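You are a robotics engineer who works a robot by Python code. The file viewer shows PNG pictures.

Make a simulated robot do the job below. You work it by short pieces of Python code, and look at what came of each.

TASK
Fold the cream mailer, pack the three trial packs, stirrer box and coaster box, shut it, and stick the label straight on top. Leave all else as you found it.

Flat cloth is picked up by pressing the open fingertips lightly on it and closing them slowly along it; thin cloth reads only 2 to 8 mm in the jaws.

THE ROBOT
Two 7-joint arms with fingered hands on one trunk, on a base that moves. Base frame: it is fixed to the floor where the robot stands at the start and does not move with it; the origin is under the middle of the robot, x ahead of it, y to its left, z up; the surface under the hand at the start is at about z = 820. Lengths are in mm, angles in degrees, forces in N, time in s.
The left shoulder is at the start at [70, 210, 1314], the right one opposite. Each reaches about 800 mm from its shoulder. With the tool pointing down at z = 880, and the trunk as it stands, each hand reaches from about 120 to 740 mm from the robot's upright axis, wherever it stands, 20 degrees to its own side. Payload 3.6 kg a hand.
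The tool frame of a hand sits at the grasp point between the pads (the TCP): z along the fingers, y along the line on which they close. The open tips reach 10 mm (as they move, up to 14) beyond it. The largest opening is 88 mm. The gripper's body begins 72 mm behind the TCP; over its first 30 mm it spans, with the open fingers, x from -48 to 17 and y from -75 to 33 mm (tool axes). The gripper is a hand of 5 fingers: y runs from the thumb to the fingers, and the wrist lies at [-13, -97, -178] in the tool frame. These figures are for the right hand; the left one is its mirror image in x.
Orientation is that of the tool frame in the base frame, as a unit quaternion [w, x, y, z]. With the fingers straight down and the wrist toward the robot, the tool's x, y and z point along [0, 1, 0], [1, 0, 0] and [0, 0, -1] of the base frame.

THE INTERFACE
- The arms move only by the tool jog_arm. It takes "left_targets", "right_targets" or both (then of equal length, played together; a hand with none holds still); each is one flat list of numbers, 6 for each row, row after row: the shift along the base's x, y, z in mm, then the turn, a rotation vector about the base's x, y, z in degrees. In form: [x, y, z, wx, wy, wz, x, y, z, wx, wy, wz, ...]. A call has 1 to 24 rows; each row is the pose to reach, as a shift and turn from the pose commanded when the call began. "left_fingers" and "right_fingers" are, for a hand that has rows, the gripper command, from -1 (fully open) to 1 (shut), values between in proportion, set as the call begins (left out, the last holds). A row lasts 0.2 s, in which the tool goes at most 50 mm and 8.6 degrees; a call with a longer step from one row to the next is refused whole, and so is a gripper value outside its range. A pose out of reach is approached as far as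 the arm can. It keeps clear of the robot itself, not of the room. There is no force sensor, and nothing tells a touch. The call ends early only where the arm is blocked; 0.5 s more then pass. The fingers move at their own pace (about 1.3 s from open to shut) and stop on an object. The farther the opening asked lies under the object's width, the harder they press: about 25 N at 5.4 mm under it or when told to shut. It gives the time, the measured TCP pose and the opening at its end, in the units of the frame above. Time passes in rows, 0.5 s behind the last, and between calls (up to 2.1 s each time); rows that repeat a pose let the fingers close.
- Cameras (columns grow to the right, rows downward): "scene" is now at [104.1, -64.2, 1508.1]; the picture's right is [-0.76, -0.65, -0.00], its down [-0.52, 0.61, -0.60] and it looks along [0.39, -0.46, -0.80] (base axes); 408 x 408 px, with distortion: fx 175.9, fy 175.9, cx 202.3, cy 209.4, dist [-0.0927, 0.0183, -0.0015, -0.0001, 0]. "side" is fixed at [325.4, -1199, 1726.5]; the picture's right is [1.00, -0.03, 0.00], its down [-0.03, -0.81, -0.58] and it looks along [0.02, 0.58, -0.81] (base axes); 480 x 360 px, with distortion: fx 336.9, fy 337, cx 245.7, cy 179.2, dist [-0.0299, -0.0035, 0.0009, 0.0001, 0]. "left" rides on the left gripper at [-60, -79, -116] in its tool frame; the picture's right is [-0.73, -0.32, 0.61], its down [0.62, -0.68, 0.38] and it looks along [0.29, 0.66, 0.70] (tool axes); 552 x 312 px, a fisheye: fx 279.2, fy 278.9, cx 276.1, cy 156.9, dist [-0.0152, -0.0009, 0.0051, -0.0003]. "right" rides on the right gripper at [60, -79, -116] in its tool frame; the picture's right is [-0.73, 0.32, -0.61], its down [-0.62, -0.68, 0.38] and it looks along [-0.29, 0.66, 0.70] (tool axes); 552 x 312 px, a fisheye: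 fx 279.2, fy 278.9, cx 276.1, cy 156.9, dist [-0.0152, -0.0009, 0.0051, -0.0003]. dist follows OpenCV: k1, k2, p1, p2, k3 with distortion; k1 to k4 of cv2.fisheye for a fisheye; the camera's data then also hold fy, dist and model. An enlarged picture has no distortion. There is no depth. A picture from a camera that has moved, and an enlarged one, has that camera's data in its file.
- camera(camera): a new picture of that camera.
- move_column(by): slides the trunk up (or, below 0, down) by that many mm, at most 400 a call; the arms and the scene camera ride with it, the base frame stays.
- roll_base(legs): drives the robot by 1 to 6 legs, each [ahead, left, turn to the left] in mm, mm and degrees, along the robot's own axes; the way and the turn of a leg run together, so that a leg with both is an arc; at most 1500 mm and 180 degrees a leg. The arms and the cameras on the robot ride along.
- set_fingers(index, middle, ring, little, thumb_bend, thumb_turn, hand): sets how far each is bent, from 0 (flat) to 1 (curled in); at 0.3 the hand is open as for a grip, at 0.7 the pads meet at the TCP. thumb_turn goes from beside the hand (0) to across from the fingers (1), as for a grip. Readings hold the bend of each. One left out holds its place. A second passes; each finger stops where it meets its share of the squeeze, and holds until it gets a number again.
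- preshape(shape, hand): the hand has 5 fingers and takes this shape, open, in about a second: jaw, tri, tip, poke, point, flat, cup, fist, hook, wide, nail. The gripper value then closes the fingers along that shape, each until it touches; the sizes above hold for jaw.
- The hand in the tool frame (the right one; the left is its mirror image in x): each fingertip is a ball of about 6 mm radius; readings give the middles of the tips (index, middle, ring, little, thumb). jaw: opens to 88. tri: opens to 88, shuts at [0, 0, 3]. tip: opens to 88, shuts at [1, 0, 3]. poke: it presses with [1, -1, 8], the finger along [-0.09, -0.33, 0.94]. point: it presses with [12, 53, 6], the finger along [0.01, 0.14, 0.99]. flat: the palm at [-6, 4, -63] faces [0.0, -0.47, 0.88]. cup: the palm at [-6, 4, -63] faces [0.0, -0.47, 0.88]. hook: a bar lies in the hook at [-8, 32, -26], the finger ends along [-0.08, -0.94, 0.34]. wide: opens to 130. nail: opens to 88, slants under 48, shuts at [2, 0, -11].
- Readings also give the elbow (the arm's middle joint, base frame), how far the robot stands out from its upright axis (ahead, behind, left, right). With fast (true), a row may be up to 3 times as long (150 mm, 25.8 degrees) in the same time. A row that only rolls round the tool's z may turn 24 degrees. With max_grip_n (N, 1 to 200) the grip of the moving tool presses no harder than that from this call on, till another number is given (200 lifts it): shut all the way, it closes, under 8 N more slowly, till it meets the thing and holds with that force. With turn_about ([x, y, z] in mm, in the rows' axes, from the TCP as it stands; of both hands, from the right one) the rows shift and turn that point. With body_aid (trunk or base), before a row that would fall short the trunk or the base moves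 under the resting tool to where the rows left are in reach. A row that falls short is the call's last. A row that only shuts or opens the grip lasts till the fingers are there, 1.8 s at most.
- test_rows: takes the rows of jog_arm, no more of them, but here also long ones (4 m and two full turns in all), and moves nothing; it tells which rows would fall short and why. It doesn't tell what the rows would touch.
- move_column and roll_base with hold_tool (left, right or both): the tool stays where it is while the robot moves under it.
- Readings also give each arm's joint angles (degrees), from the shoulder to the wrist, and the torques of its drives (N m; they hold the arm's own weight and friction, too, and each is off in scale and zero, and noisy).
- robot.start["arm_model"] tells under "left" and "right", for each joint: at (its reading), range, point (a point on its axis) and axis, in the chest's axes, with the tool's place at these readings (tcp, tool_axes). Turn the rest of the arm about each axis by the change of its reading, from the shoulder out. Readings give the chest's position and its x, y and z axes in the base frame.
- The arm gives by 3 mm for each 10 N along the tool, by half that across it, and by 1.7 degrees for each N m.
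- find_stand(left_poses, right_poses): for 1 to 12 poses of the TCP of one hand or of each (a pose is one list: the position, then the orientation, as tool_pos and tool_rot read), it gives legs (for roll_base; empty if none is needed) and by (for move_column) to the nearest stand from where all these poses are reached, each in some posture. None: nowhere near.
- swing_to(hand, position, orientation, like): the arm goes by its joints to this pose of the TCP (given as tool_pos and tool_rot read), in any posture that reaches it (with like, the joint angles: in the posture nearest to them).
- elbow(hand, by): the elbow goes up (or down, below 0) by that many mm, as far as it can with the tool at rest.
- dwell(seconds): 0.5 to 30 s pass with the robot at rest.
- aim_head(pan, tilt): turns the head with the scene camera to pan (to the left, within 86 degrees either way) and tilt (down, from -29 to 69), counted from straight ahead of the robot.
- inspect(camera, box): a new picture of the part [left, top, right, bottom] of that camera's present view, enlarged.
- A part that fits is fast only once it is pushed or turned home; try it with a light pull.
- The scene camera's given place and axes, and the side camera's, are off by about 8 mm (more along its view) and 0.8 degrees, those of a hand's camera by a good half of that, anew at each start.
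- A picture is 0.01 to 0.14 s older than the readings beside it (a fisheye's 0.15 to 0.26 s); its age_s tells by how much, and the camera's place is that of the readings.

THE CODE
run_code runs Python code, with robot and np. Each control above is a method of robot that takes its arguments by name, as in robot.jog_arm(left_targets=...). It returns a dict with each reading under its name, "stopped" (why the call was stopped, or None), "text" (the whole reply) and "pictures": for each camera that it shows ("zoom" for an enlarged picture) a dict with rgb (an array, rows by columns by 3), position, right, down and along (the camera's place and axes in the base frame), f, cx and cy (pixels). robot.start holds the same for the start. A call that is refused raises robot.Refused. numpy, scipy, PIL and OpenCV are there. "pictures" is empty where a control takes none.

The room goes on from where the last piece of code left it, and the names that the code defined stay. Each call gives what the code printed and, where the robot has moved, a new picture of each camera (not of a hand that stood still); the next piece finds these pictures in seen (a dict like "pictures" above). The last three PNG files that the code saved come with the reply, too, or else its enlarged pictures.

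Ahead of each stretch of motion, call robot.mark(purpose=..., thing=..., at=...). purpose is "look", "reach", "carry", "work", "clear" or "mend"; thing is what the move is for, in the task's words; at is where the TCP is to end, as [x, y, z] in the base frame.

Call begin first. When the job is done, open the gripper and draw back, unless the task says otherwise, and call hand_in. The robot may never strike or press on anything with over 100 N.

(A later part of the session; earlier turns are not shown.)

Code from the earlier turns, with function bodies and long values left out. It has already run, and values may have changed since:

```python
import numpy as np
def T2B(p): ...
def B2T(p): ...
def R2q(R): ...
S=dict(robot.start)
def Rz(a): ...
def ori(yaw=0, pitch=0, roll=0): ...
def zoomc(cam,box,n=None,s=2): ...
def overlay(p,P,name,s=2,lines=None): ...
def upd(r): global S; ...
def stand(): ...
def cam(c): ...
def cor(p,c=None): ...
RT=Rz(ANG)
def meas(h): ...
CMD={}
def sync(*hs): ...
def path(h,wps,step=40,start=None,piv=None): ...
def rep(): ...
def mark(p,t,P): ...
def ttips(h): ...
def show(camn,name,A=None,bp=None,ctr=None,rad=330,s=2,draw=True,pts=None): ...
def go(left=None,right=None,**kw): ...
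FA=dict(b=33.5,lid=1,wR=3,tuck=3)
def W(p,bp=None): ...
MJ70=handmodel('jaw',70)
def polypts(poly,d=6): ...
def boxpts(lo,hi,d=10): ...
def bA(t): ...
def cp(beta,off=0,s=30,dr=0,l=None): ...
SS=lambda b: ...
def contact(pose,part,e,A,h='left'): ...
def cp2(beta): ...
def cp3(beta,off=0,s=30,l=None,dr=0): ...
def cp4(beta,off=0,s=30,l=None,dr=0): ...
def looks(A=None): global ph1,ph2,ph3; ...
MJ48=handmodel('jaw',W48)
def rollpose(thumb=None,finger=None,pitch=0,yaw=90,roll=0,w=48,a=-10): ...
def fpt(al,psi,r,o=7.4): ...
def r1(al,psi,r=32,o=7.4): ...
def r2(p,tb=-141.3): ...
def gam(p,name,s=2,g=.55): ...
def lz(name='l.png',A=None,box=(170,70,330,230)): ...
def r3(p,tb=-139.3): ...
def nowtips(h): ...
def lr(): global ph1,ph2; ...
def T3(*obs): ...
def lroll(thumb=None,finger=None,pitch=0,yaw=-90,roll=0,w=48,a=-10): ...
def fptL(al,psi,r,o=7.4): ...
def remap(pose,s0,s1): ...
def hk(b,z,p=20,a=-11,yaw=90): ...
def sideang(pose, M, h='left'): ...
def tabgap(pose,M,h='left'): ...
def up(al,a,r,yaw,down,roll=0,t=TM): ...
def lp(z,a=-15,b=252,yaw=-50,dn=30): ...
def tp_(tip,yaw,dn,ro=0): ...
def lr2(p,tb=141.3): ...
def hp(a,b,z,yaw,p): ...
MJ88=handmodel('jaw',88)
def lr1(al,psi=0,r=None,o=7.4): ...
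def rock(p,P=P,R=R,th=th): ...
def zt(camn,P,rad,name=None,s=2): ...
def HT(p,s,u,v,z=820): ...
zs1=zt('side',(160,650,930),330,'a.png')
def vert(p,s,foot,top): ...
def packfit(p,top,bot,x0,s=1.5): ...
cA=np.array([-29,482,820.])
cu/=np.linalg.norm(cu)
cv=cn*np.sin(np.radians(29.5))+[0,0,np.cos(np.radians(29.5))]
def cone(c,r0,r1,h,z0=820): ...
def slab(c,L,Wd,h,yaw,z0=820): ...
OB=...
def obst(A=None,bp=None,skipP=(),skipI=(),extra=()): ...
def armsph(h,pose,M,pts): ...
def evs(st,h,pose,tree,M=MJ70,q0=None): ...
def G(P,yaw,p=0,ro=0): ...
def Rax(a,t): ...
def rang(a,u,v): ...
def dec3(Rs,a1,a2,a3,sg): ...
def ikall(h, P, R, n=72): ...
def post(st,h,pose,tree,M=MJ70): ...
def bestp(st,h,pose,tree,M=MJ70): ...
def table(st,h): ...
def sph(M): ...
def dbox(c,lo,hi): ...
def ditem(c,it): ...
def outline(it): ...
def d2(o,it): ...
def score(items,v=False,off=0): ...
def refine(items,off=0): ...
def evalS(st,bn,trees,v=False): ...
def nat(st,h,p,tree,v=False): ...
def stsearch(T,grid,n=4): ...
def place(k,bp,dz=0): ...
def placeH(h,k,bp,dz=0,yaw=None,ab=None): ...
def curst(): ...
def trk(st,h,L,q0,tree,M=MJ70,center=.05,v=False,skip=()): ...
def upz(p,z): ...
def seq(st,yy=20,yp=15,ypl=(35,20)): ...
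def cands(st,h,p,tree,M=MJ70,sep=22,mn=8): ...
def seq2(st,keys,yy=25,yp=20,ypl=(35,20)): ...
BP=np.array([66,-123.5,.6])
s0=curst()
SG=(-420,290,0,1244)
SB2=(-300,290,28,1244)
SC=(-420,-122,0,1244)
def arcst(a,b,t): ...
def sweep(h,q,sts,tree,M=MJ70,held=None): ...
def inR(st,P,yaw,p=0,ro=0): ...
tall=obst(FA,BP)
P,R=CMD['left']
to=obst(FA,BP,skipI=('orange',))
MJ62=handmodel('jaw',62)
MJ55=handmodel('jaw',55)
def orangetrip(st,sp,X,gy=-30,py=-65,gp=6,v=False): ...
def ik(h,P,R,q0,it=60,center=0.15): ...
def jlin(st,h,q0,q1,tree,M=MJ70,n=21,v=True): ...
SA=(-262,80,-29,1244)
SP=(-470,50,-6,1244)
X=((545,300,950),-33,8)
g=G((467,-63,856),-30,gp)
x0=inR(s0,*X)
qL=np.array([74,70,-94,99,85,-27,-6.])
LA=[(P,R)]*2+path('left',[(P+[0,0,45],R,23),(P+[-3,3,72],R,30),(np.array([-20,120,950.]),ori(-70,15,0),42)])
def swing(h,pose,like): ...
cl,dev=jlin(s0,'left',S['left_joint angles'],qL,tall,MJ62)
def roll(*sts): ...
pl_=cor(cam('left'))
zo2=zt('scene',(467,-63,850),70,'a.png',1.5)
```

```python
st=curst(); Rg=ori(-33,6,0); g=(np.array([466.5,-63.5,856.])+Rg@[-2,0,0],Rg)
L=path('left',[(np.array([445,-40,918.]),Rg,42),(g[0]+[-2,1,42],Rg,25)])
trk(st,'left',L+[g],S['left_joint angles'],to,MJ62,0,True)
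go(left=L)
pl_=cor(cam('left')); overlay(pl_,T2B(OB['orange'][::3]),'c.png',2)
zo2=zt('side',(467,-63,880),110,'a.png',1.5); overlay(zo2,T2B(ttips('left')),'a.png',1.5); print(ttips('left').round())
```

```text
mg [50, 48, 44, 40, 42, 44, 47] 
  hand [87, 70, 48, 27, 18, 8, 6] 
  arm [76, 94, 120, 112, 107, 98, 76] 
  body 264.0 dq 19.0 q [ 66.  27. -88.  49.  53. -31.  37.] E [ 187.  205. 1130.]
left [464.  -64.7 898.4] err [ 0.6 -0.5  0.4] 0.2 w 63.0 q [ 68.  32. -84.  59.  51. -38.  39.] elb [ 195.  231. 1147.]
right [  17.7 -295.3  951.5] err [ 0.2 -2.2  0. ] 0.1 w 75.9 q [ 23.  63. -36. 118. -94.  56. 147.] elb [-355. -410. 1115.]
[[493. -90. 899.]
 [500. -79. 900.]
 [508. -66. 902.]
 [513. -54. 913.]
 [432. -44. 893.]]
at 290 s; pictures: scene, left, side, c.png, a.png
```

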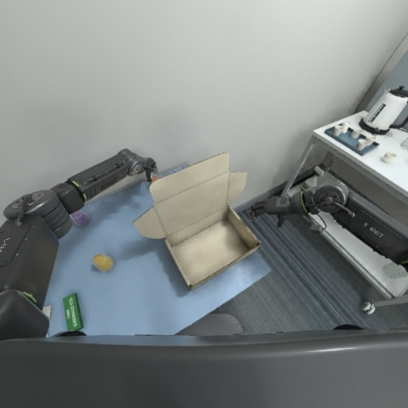

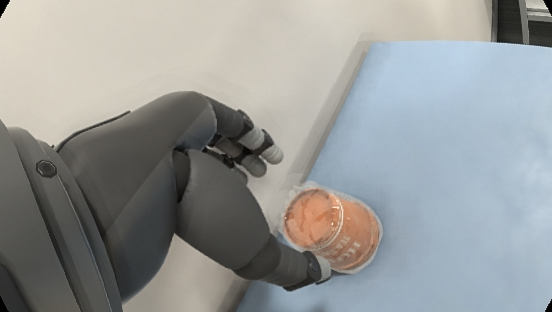

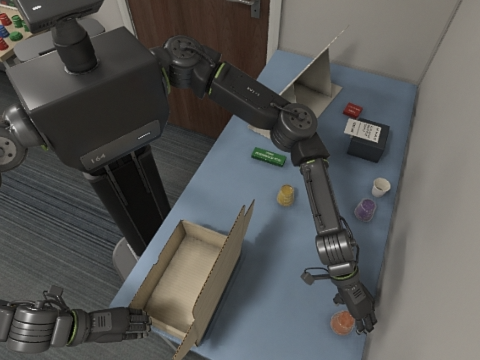

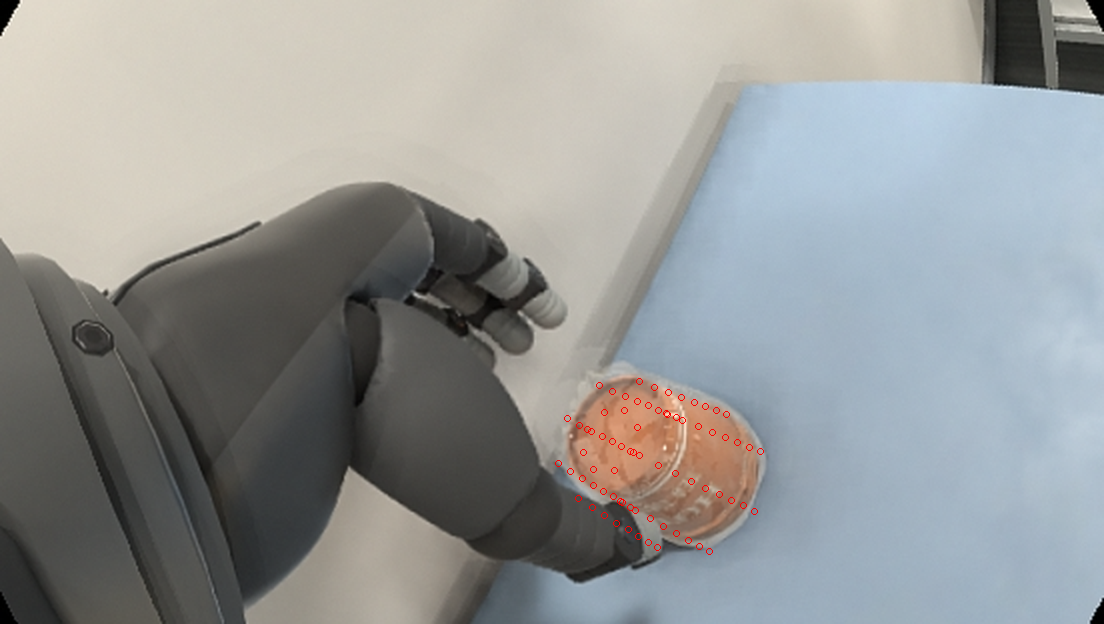

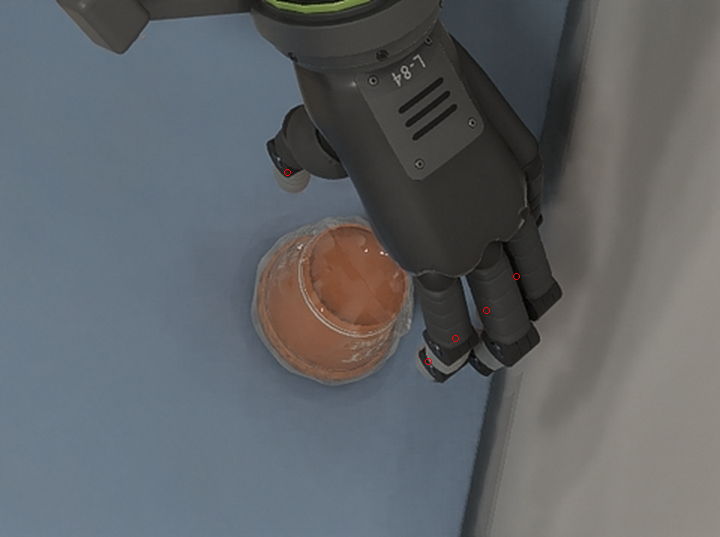

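```python
g=(g[0]+[0,-1.5,0],Rg)
go(left=path('left',[(*g,16)]))
go(left=[g],left_fingers=1.0,max_grip_n=10)
print(np.round(S['left_fingertips'],1))
gam(cam('left'),'c.png',2,.9)
```

```text
left [466.8 -66.3 854.6] err [ 1.4  0.4 -1.4] 0.1 w 63.0 q [ 66.  27. -87.  49.  52. -31.  38.] elb [ 182.  207. 1126.]
right [  17.7 -295.3  951.5] err [ 0.2 -2.2  0. ] 0.1 w 75.9 q [ 24.  63. -36. 118. -94.  56. 147.] elb [-358. -410. 1115.]
left [466.5 -66.4 854.2] err [ 1.1  0.3 -1.8] 0.1 w 41.5 q [ 66.  27. -87.  49.  52. -31.  38.] elb [ 182.  207. 1126.]
right [  17.7 -295.4  951.4] err [ 0.2 -2.3 -0.1] 0.1 w 75.9 q [ 24.  63. -36. 118. -94.  56. 147.] elb [-358. -410. 1115.]
[[ -4.4  26.6   3.4]
 [  9.2  28.5   3.4]
 [ 22.2  22.8   0.1]
 [ 35.7  23.8  -9.4]
 [ -0.3 -25.4   2.4]]
at 292 s; pictures: scene, left, side, c.png
```

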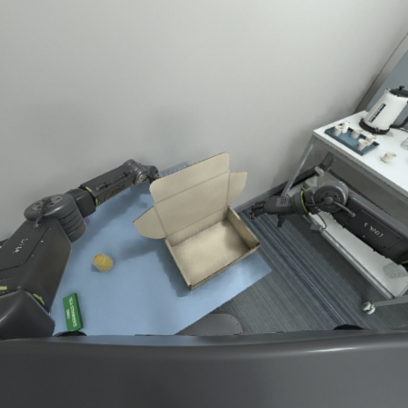

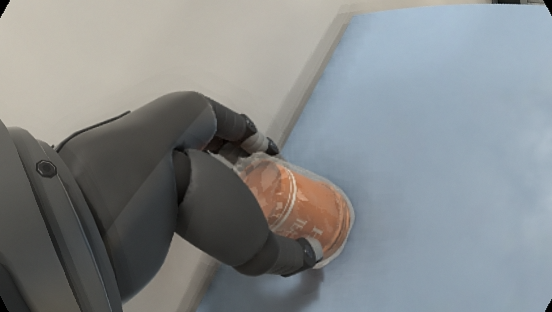

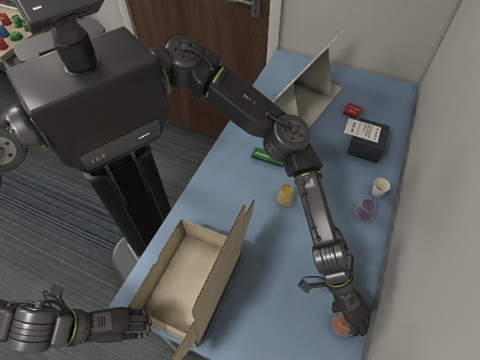

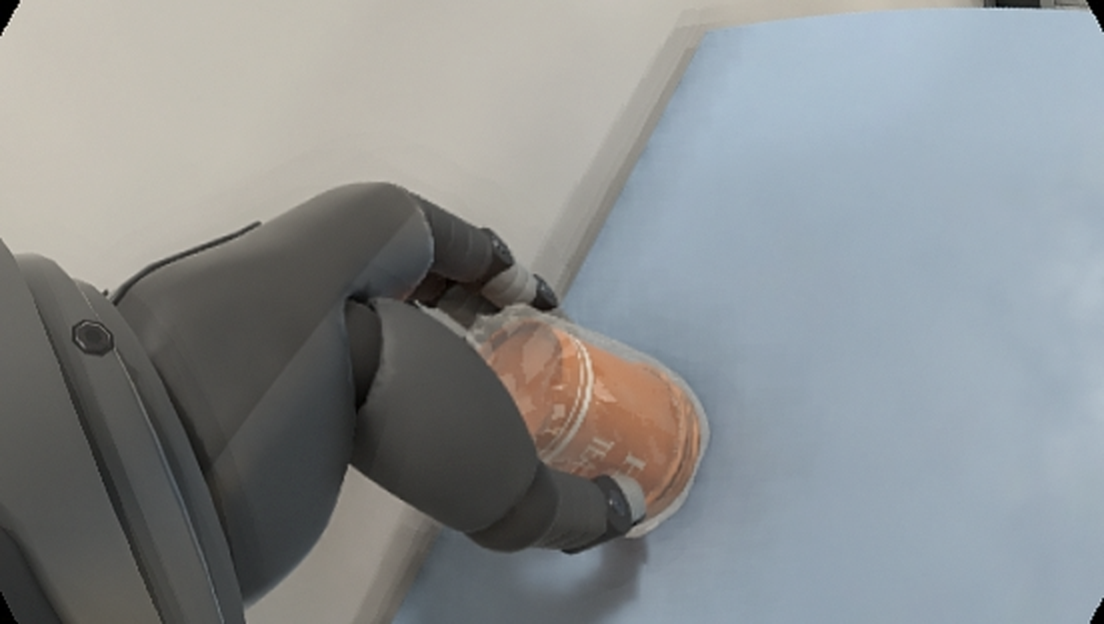

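```python
gz=meas('left')[0][2]-820
xb=(inR(st,*X)[0],ori(-55,6,0))
L=path('left',[(g[0]+[-3,2,15],Rg,15),(g[0]+[-15,15,55],Rg,30),(*xb,42)])
q,o=trk(st,'left',L,S['left_joint angles'],to,MJ48,0,True); sw=sweep('left',q,[st,SP],to,MJ55,np.array([0,0,15,35.])); print(sw)
mark('carry','orange trial pack',placeH('left','orange',BP)[0])
go(left=L); gam(cam('left'),'c.png',2,.9)
print(sweep('left',np.array(S['left_joint angles']),[st,SP],to,MJ55,np.array([0,0,15,35.])))
```

```text
mg [49, 47, 44, 41, 42, 44, 47, 43] 
  hand [12, 13, 19, 25, 47, 69, 84, 82] 
  arm [79, 83, 96, 106, 118, 97, 77, 69] 
  body 266.0 dq 12.0 q [ 72.  70. -91. 101.  71. -31.  13.] E [ 148.  415. 1202.]
[23]
left [356.9  79.4 950.2] err [-3.3 -1.5  0.2] 0.1 w 39.5 q [ 72.  70. -91. 103.  70. -32.  14.] elb [ 146.  417. 1201.]
right [  18.  -294.9  951.4] err [ 0.5 -1.8 -0.1] 0.1 w 75.9 q [ 24.  63. -36. 118. -94.  56. 147.] elb [-357. -407. 1111.]
[28]
at 294 s; pictures: scene, left, side, c.png
```

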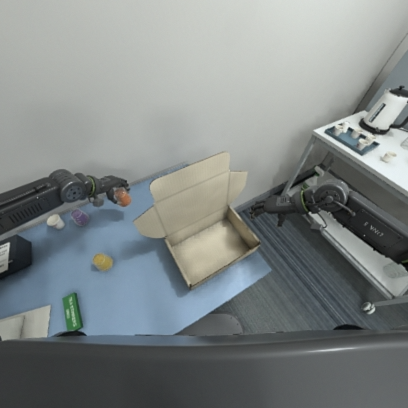

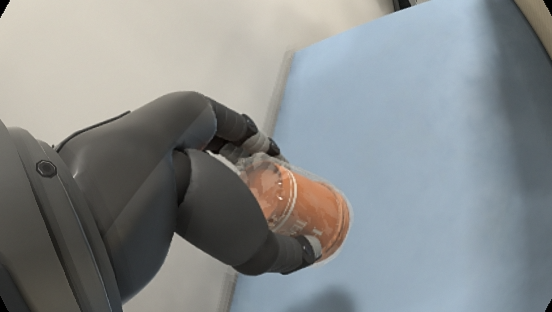

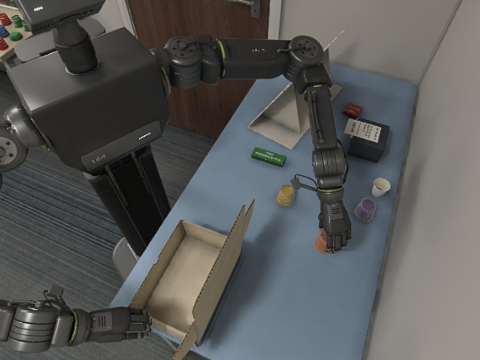

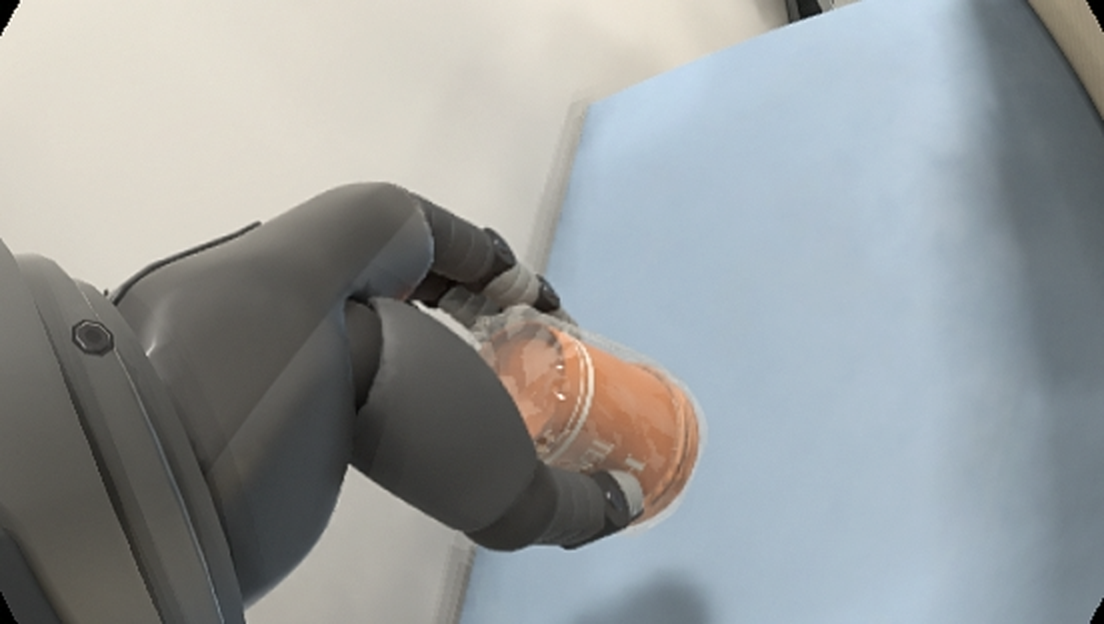

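```python
roll(SP); s0=curst(); OB.pop('orange'); tall=obst(FA,BP); t3=obst(FA,BP,skipI=('red',))
gr=G((313,725,832.5),82,2)
def redtrip(SB,mid,TV,q,v=False):
    tv=inR(SB,*TV); L=[tv]+path('right',[(np.array([305,600,965.]),ori(78,6,0)),(gr[0]+[0,-5,75],gr[1]),gr],start=tv)
    qe,o=trk(SB,'right',L,q,t3,MJ70,0,v)
    L2=path('right',[(gr[0]+[0,-5,75],gr[1]),(np.array([305,600,965.]),ori(78,2,0)),inR(SB,TV[0],TV[1],2)],start=gr); q2,o2=trk(SB,'right',L2,qe,t3,MJ62,0,v)
    pl=placeH('right','red',BP); pl=(pl[0],ori(BP[2],2,0)); L3=path('right',[upz(pl,940),pl],start=inR(SG,TV[0],TV[1],2)); q3,o3=trk(SG,'right',L3,q2,t3,MJ62,0,v)
    print('  ',q.round(),'sweep',sweep('right',q,[s0,mid,SB],tall),'in',o[:,:3].min(0).round(),'out',o2[:,:3].min(0).round(),sweep('right',q2,[SB,SG],t3,MJ62),'place',o3[:,:4].min(0).round(),q3.round())
for SB,mid in[((-275,420,42,1244),(-470,380,8,1244))]:
  for TV in[((400,-320,970),20,12),((440,-280,960),25,10)]:
    print(SB,TV,inR(s0,*TV)[0].round(),inR(SB,*TV)[0].round(),inR(SG,*TV)[0].round())
    for q in cands(SB,'right',inR(SB,*TV),t3,sep=20,mn=6)[:12]:
        if q[5]<0 and 0<q[4]<140: redtrip(SB,mid,TV,q)
```

```text
stand [-468.8   49.4   -6.5 1243.6] took 2.1
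left [102.  286.4 950.9] err [0. 0. 0.] 0.0 w 39.2 q [ 72.  70. -91. 102.  70. -32.  14.] elb [-221.  517. 1205.]
right [ -70.2 -188.7  952.4] err [0. 0. 0.] 0.0 w 75.9 q [ 24.  63. -36. 118. -94.  56. 147.] elb [-369. -436. 1113.]
(-275, 420, 42, 1244) ((400, -320, 970), 20, 12) [-108. -314.  970.] [236. 450. 970.] [-20. -30. 970.]
   [  7. 103. -43. 132.  11. -18.  77.] sweep [69, 47] in [-140.   28.   88.] out [-110.   24.   92.] [12] place [-40.   2.  96. 289.] [-64. 121.   5.  90. 131.   9. -11.]
   [ 103.  101. -129.  132.   45.  -27.   33.] sweep [69, 47] in [12. 28. 64.] out [ 2. 24. 66.] [12] place [  2.   2.  60. 290.] [  85.   70. -131.   81.   51.   -8.   52.]
   [ 51.  98. -81. 132.  32. -21.  51.] sweep [69, 47] in [12. 28. 40.] out [13. 24. 63.] [12] place [ 20.   2.  60. 292.] [ 45.  73. -78.  81.  65. -20.  22.]
   [  81.   99. -109.  132.   39.  -24.   41.] sweep [69, 47] in [12. 28. 58.] out [13. 24. 81.] [12] place [ 20.   2.  60. 292.] [  74.   72. -116.   81.   61.  -12.   37.]
   [-23.  40.  25. 132.  56. -65.  -8.] sweep [69, 47] in [10. 28.  6.] out [ 6. 24. 16.] [12] place [ 13.   2.  60. 244.] [  4.  47.  -0.  81.  52. -50.  -9.]
(-275, 420, 42, 1244) ((440, -280, 960), 25, 10) [ -63. -279.  960.] [239. 506. 960.] [ 20.  10. 960.]
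   [-45. 103.  13. 127.  24. -21.  66.] sweep [47, 9] in [-140.    8.   67.] out [-110.    5.   70.] [7] place [-40.   2.  96. 288.] [-64. 121.   5.  90. 131.   9. -11.]
   [-41. 112.   4. 127.   3. -18.  93.] sweep [47, 9] in [-140.    8.   67.] out [-110.    5.   70.] [7] place [-40.   2.  96. 288.] [-64. 121.   5.  90. 131.   9. -11.]
   [-11.  54.   4. 127.  54. -57.   3.] sweep [47, 9] in [15.  8. 12.] out [11.  5. 24.] [7] place [ 22.   2.  60. 265.] [  5.  54. -10.  81.  56. -43.  -3.]
   [ -8.  76. -11. 127.  51. -39.  22.] sweep [47, 9] in [17.  8. 19.] out [18.  5. 32.] [7] place [ 23.   2.  60. 287.] [ 11.  63. -26.  81.  61. -35.   5.]
   [ 12.  84. -36. 127.  47. -32.  32.] sweep [47, 9] in [17.  8. 23.] out [19.  5. 39.] [7] place [ 23.   2.  60. 290.] [ 19.  68. -40.  81.  64. -29.  11.]
   [ 57.  86. -82. 127.  43. -29.  39.] sweep [47, 9] in [17.  8. 46.] out [19.  5. 70.] [7] place [ 23.   2.  60. 293.] [ 55.  73. -91.  81.  65. -17.  26.]
at 297 s; pictures: scene, right, left, side
```

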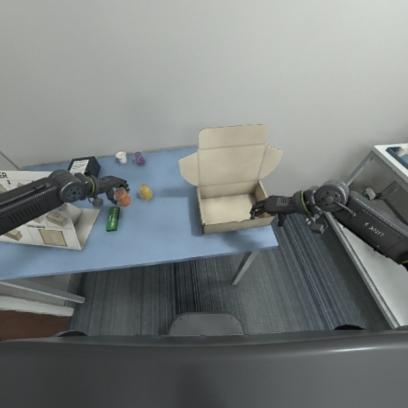

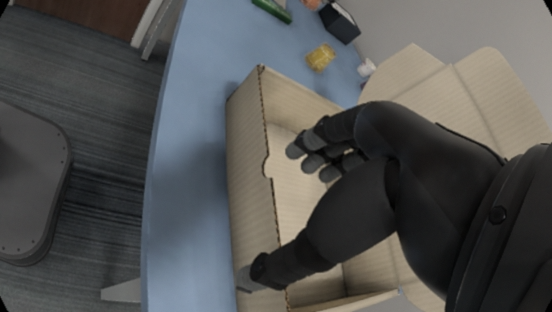

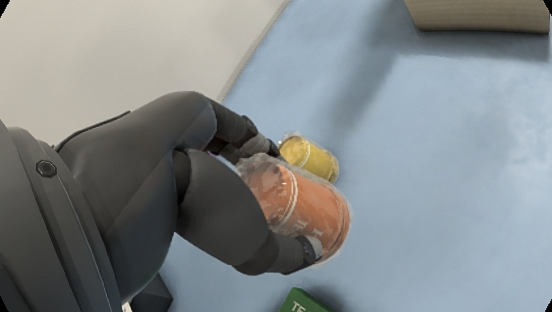

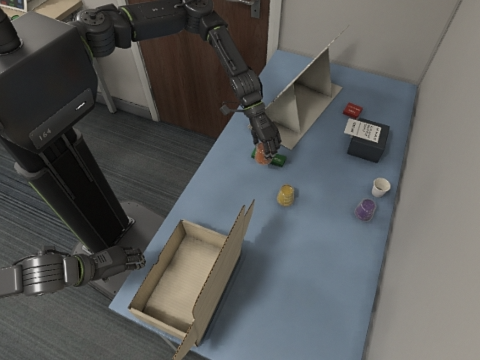

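```python
TV=((400,-335,965),20,12); tv=inR(s0,*TV)
C=[q for q in cands(s0,'right',tv,tall,sep=8,mn=5) if q[5]<0 and 0<q[4]<140]; qR=min(C,key=lambda q:abs(q[0]-45)); print(qR.round())
cl,dev=jlin(s0,'right',S['right_joint angles'],qR,tall,MJ88)
redtrip(SB,mid,TV,qR)
pb=show('scene','b.png',rad=260)
Rp=ori(-62,6,0); pl=(W((-37,4,823+gz+1))+Rp@[-3,-1,0],Rp); print(pl[0],gz)
L=path('left',[(np.array([40,70,958.]),ori(-52,6,0)),(pl[0]+[0,12,92],Rp),(pl[0]+[0,0,55],Rp,30),(pl[0]+[0,0,12],Rp,22),(*pl,6)])
q,o=trk(s0,'left',L,S['left_joint angles'],tall,MJ48,0,True)
```

```text
[ 57.  99. -88. 130.  37. -19.  45.]
   jlin clear [52, 81, 98, 107, 114, 116, 114, 109, 107, 102, 94] dev 126 mid [ -64. -164. 1038.] dq 130.0
   [ 57.  99. -88. 130.  37. -19.  45.] sweep [64, 61] in [14. 33. 44.] out [15. 35. 68.] [-1] place [ 22.   2.  60. 298.] [ 51.  73. -86.  81.  65. -18.  24.]
[  25.84439907 -120.41797931  858.09547154] 34.200000000000045
  mg [38, 35, 33, 32, 32, 32, 34, 36, 35, 35, 36, 38, 37, 36, 35, 35, 35] 
  hand [92, 100, 91, 73, 57, 60, 49, 44, 43, 56, 53, 41, 32, 26, 20, 20, 19] 
  arm [121, 148, 170, 185, 188, 176, 163, 154, 148, 139, 135, 133, 131, 109, 88, 82, 76] 
  body 220.0 dq 6.0 q [ 64.  12. -95.  80.  47. -36.  28.] E [ -98.  256. 1107.]
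at 297 s; pictures: b.png
```

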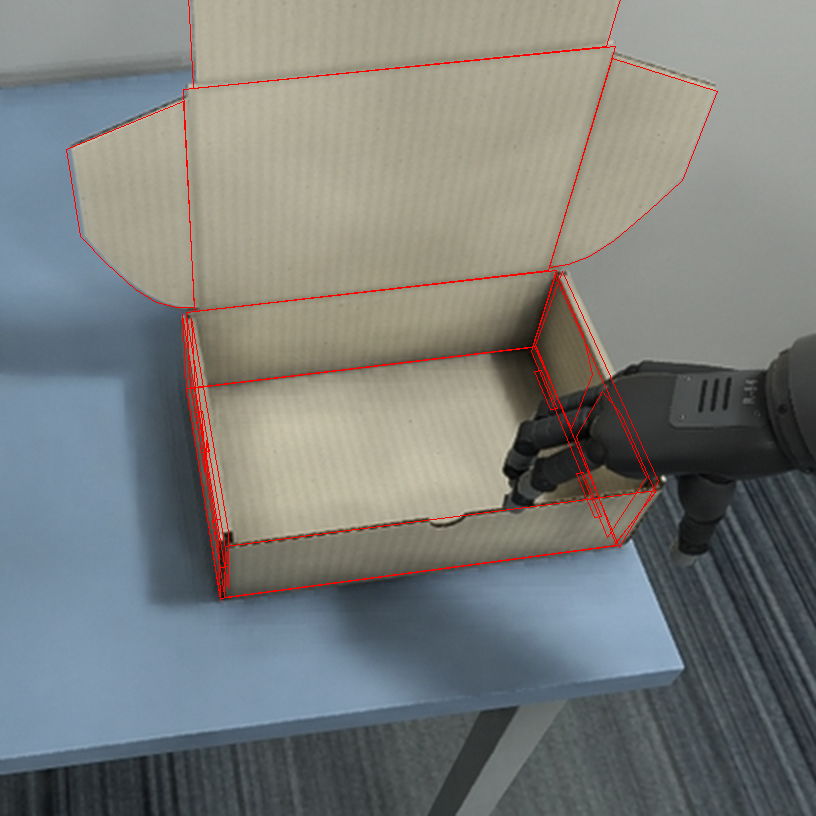

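```python
mark('reach','coaster box',tv[0]); swing('right',tv,qR)
mark('carry','orange trial pack',pl[0])
go(left=L)
pz=zt('side',W((0,0,860)),150,'a.png',2); gam(cam('left'),'c.png',2,.9)
```

```text
swing took 3.4
left [103.3 286.4 949.2] err [ 1.3 -0.  -1.7] 0.1 w 39.3 q [ 73.  70. -91. 103.  71. -32.  14.] elb [-221.  518. 1200.]
right [-108.  -327.9  966. ] err [1.3 0.8 1. ] 0.2 w 75.9 q [ 52. 100. -83. 130.  37. -18.  45.] elb [-478. -468. 1259.]
left [  25.  -118.4  857.9] err [-0.8  2.  -0.2] 0.3 w 39.0 q [ 64.  13. -94.  81.  46. -37.  28.] elb [-101.  259. 1108.]
right [-108.6 -329.9  964.2] err [ 0.7 -1.1 -0.8] 0.4 w 75.9 q [ 52. 100. -83. 130.  36. -18.  46.] elb [-473. -470. 1260.]
at 304 s; pictures: scene, right, left, side, a.png, c.png
```

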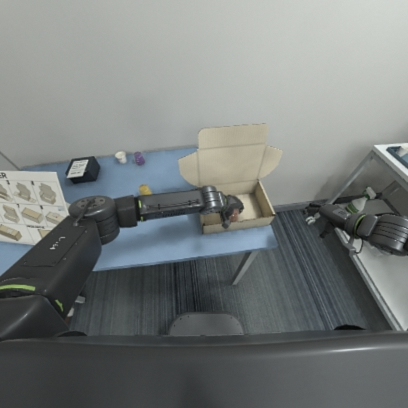

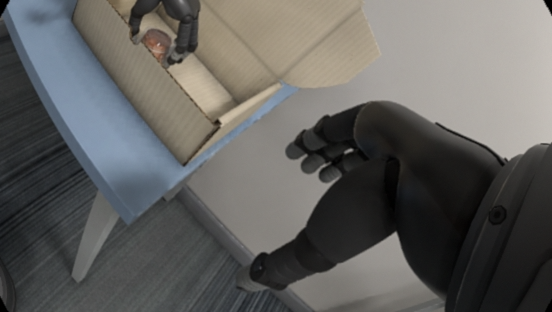

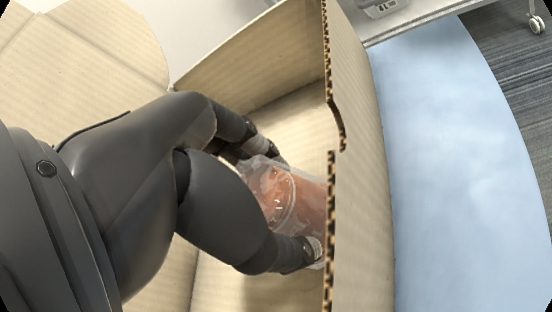

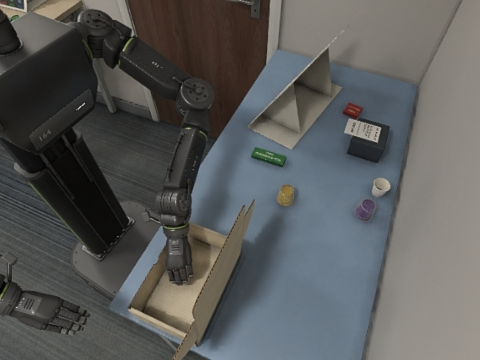

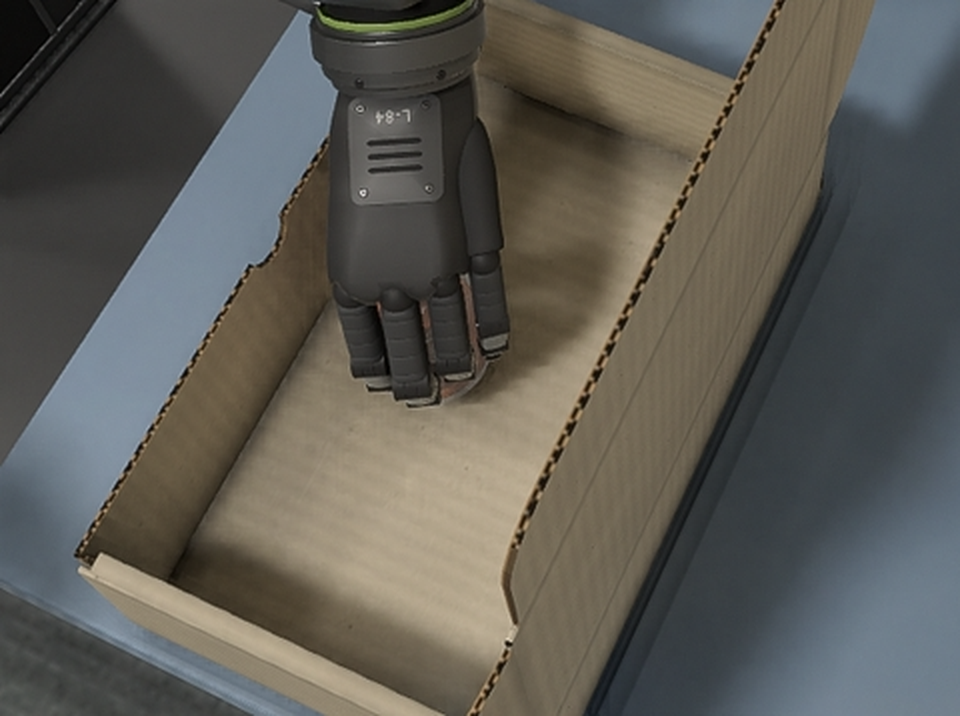

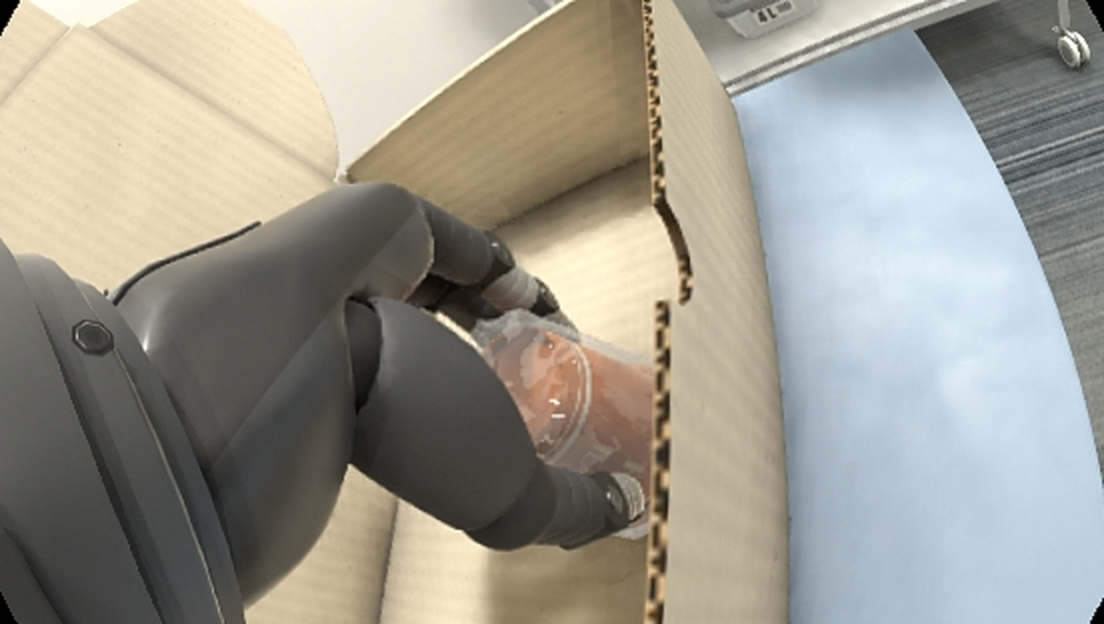

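```python
OB['orange']=cone(W((-37,5.5,0))[:2],28.5,20,56,823); tall=obst(FA,BP); t3=obst(FA,BP,skipI=('red',))
P,R=CMD['left']; pk=inR(s0,(340,170,930),-45,25)
L=[(P,R)]*2+path('left',[(P+[0,0,30],R,15),(P+[-4,4,85],R,30),(*pk,42)])
q,o=trk(s0,'left',L,S['left_joint angles'],tall,MJ55,0,True); sw=sweep('left',q,[s0,mid,SB,SG,SB2,SC],tall); print(sw)
if min(sw)>35:
    mark('clear','orange trial pack',pk[0]); go(left=L,left_fingers=-0.3)
pb=show('scene','b.png',rad=220)
print(sweep('left',np.array(S['left_joint angles']),[s0,mid,SB],tall),sweep('right',np.array(S['right_joint angles']),[s0,mid,SB],tall))
```

```text
mg [35, 35, 36, 36, 38, 36, 35, 32, 24, 18, 12, 8, 6, 5] 
  hand [2, 2, 4, 6, 27, 44, 32, 25, 30, 35, 50, 82, 120, 159] 
  arm [76, 76, 91, 106, 133, 138, 156, 162, 178, 201, 230, 249, 259, 256] 
  body 162.0 dq 26.0 q [ 24.  84. -73. 139. -30. -17.  84.] E [-308.  549. 1191.]
[89, 103, 60, 59, 40]
left [-108.4  179.5  929.4] err [ 3.3 -0.3 -0.6] 0.4 w 60.0 q [ 22.  83. -70. 138. -25. -17.  80.] elb [-308.  546. 1190.]
right [-108.5 -329.3  964.1] err [ 0.8 -0.6 -0.9] 0.4 w 75.9 q [ 52. 100. -84. 130.  36. -18.  46.] elb [-470. -469. 1259.]
[89, 102] [65, 61]
at 309 s; pictures: scene, left, side, b.png
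```

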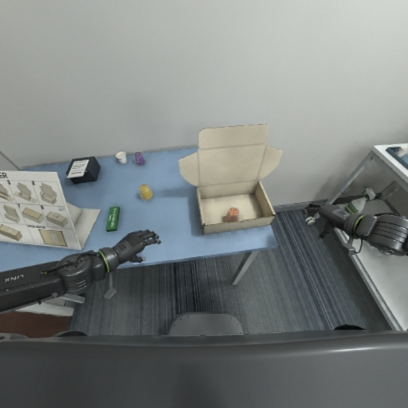

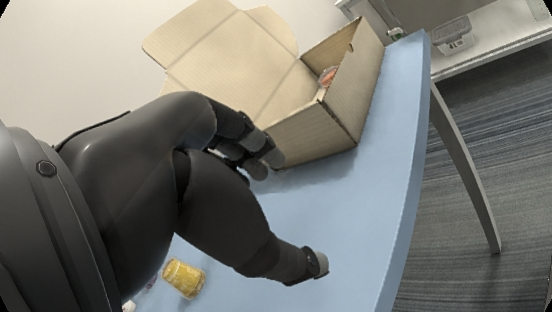

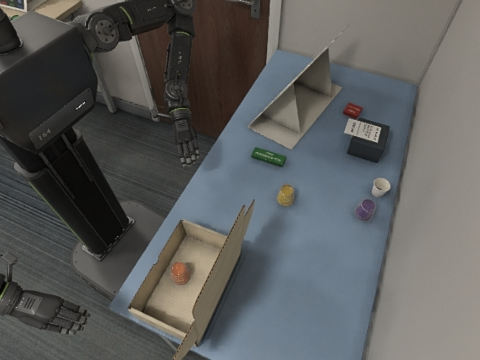

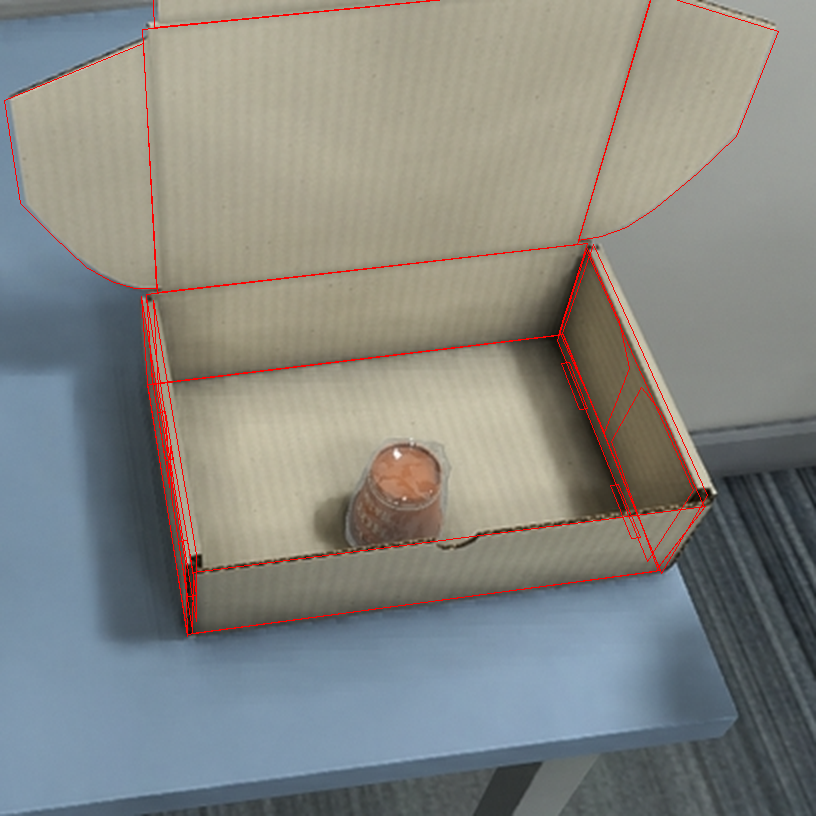

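```python
BP=np.array([66,-125,.6])
print('table left edge',HT(zs1,2,330,197).round(),HT(zs1,2,905,343).round())
p=cor(zoomc('side',[130,0,290,120],'a.png',2)); pd=p
for t in np.linspace(0,1,6):
    x,y,hd,_=arcst(mid,SB,t); e=Rz(hd)@(Rz(-s0[2])@(B2T(S['left_elbow'])-[s0[0],s0[1],0]))+[x,y,0]; print(e.round())
```

```text
table left edge [-100.  999.  820.] [529. 998. 820.]
[-439.  901. 1189.]
[-461.  900. 1189.]
[-482.  896. 1189.]
[-503.  890. 1189.]
[-522.  881. 1189.]
[-541.  870. 1189.]
at 309 s; pictures: a.png
```

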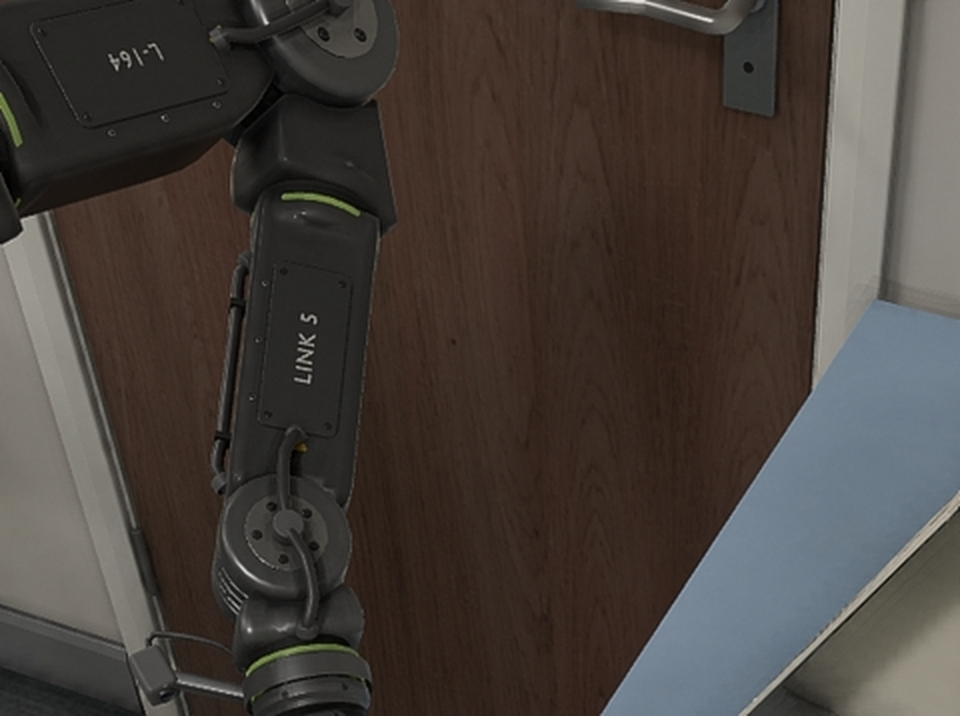

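```python
OB['door']=np.vstack([polypts(np.array([[-1100,1000,900],[-100,1000,900],[-100,1000,1400],[-1100,1000,1400.]]))[::4],boxpts(np.array([-380,945,1030.]),np.array([-230,1000,1070.]))]); tall=obst(FA,BP); t3=obst(FA,BP,skipI=('red',))
qr=np.array(S['right_joint angles']); ql=np.array(S['left_joint angles'])
for SB,mid in[((-268,385,43,1244),(-490,330,12,1244)),((-268,385,43,1244),(-480,300,20,1244)),((-268,385,43,1244),(-500,250,25,1244)),((-270,370,44,1244),(-500,230,30,1244))]:
    print(SB,mid,sweep('left',ql,[s0,mid,SB],tall),sweep('right',qr,[s0,mid,SB],tall)); redtrip(SB,mid,TV,qr)
print(sweep('right',qr,[s0,SB],tall),sweep('left',ql,[s0,SB],tall))
```

```text
(-268, 385, 43, 1244) (-490, 330, 12, 1244) [84, 84] [63, 81]
   [ 52. 100. -84. 130.  36. -18.  46.] sweep [63, 81] in [14. 33. 40.] out [15. 37. 65.] [-2] place [ 22.   2.  60. 298.] [ 47.  73. -81.  81.  66. -19.  22.]
(-268, 385, 43, 1244) (-480, 300, 20, 1244) [89, 105] [51, 83]
   [ 52. 100. -84. 130.  36. -18.  46.] sweep [51, 83] in [14. 33. 40.] out [15. 37. 65.] [-2] place [ 22.   2.  60. 298.] [ 47.  73. -81.  81.  66. -19.  22.]
(-268, 385, 43, 1244) (-500, 250, 25, 1244) [89, 105] [52, 82]
   [ 52. 100. -84. 130.  36. -18.  46.] sweep [52, 82] in [14. 33. 40.] out [15. 37. 65.] [-2] place [ 22.   2.  60. 298.] [ 47.  73. -81.  81.  66. -19.  22.]
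(-270, 370, 44, 1244) (-500, 230, 30, 1244) [89, 110] [51, 80]
   [ 52. 100. -84. 130.  36. -18.  46.] sweep [51, 80] in [14. 33. 34.] out [15. 37. 62.] [-2] place [ 22.   2.  60. 298.] [ 48.  73. -82.  81.  66. -19.  22.]
[-13] [48]
at 309 s; pictures: none, as the robot has not moved
```

```python
SB=(-268,385,43,1244); mid=(-480,300,17,1244)
print(sweep('left',ql,[s0,mid,SB],tall),sweep('right',qr,[s0,mid,SB],tall))
mark('reach','coaster box',gr[0])
roll(mid,SB); st=curst()
zr=zt('scene',(340,660,860),150,'a.png',2); overlay(zr,T2B(np.vstack([OB['red'][OB['red'][:,2]>834][::2],OB['label'][::6]])),'b.png',2)
```

```text
[89, 105] [52, 79]
stand [-261.4  391.8   43.4 1243.5] took 3.7
left [-127.7  751.5  927.6] err [0. 0. 0.] 0.0 w 60.0 q [ 21.  83. -69. 138. -26. -17.  81.] elb [-539.  836. 1190.]
right [260.8 421.8 965. ] err [0. 0. 0.] 0.0 w 75.9 q [ 52. 100. -84. 130.  36. -18.  46.] elb [ 130.   54. 1258.]
at 312 s; pictures: scene, right, left, side, a.png, b.png
```

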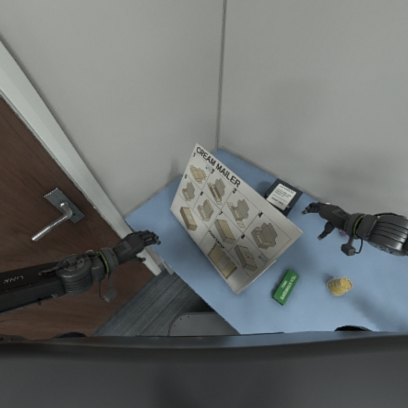

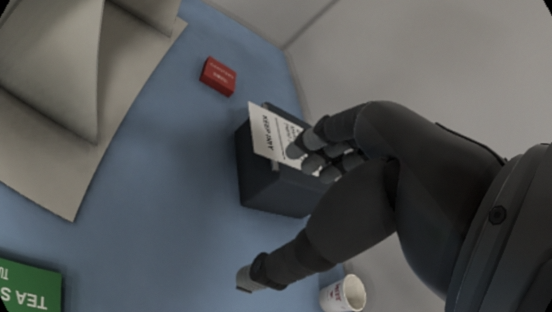

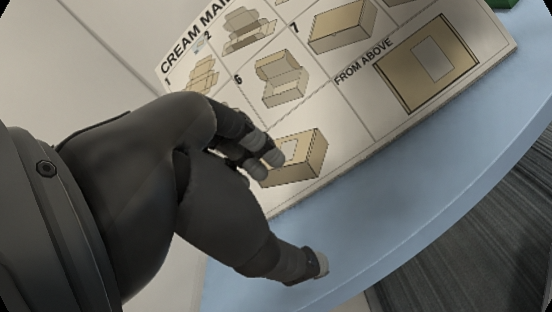

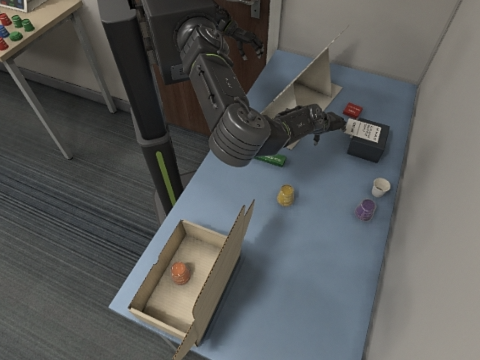

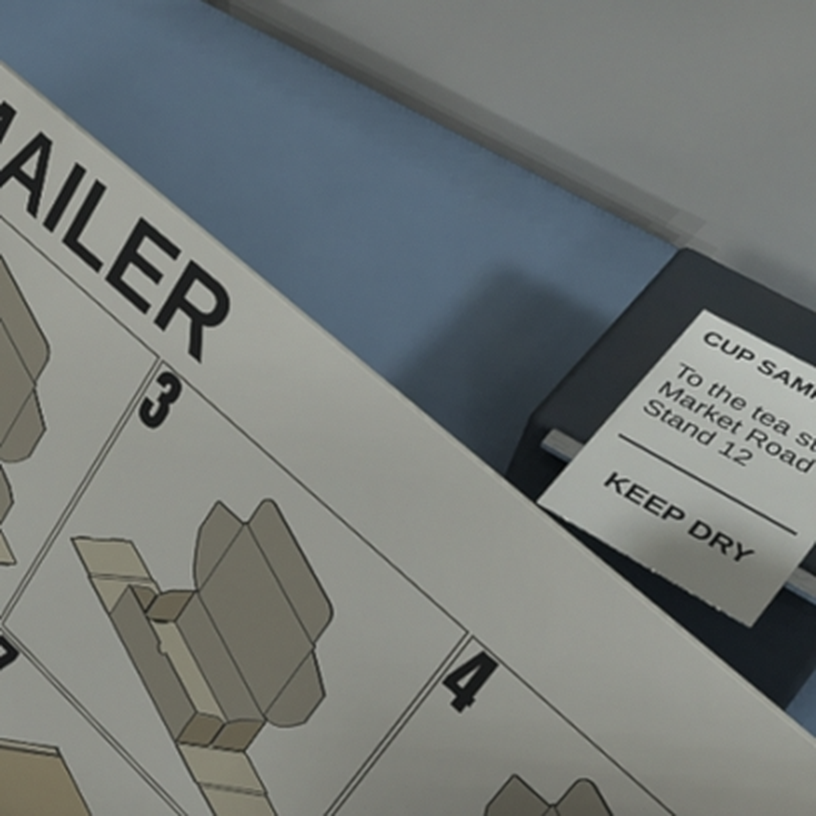

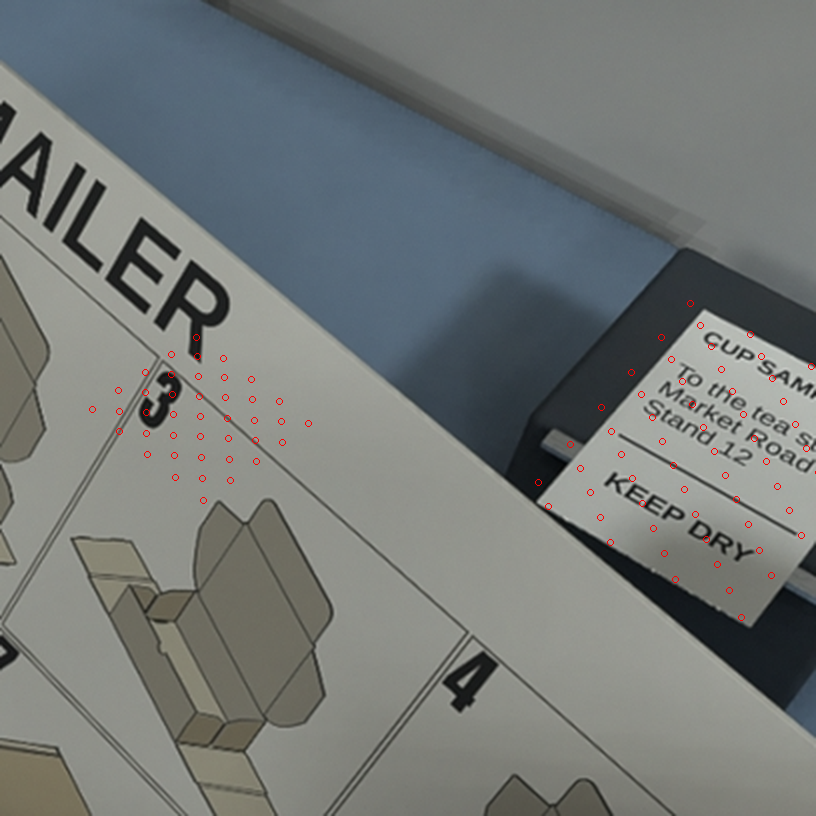

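```python
zc=zt('scene',cA+cu*200+cv*130,270,'a.png',2.4)
zh=zt('right',(335,600,870),130,'b.png',1.6)
zl=zt('scene',(367,562,894),85,'c.png',2)
```

```text
at 312 s; pictures: a.png, b.png, c.png
```

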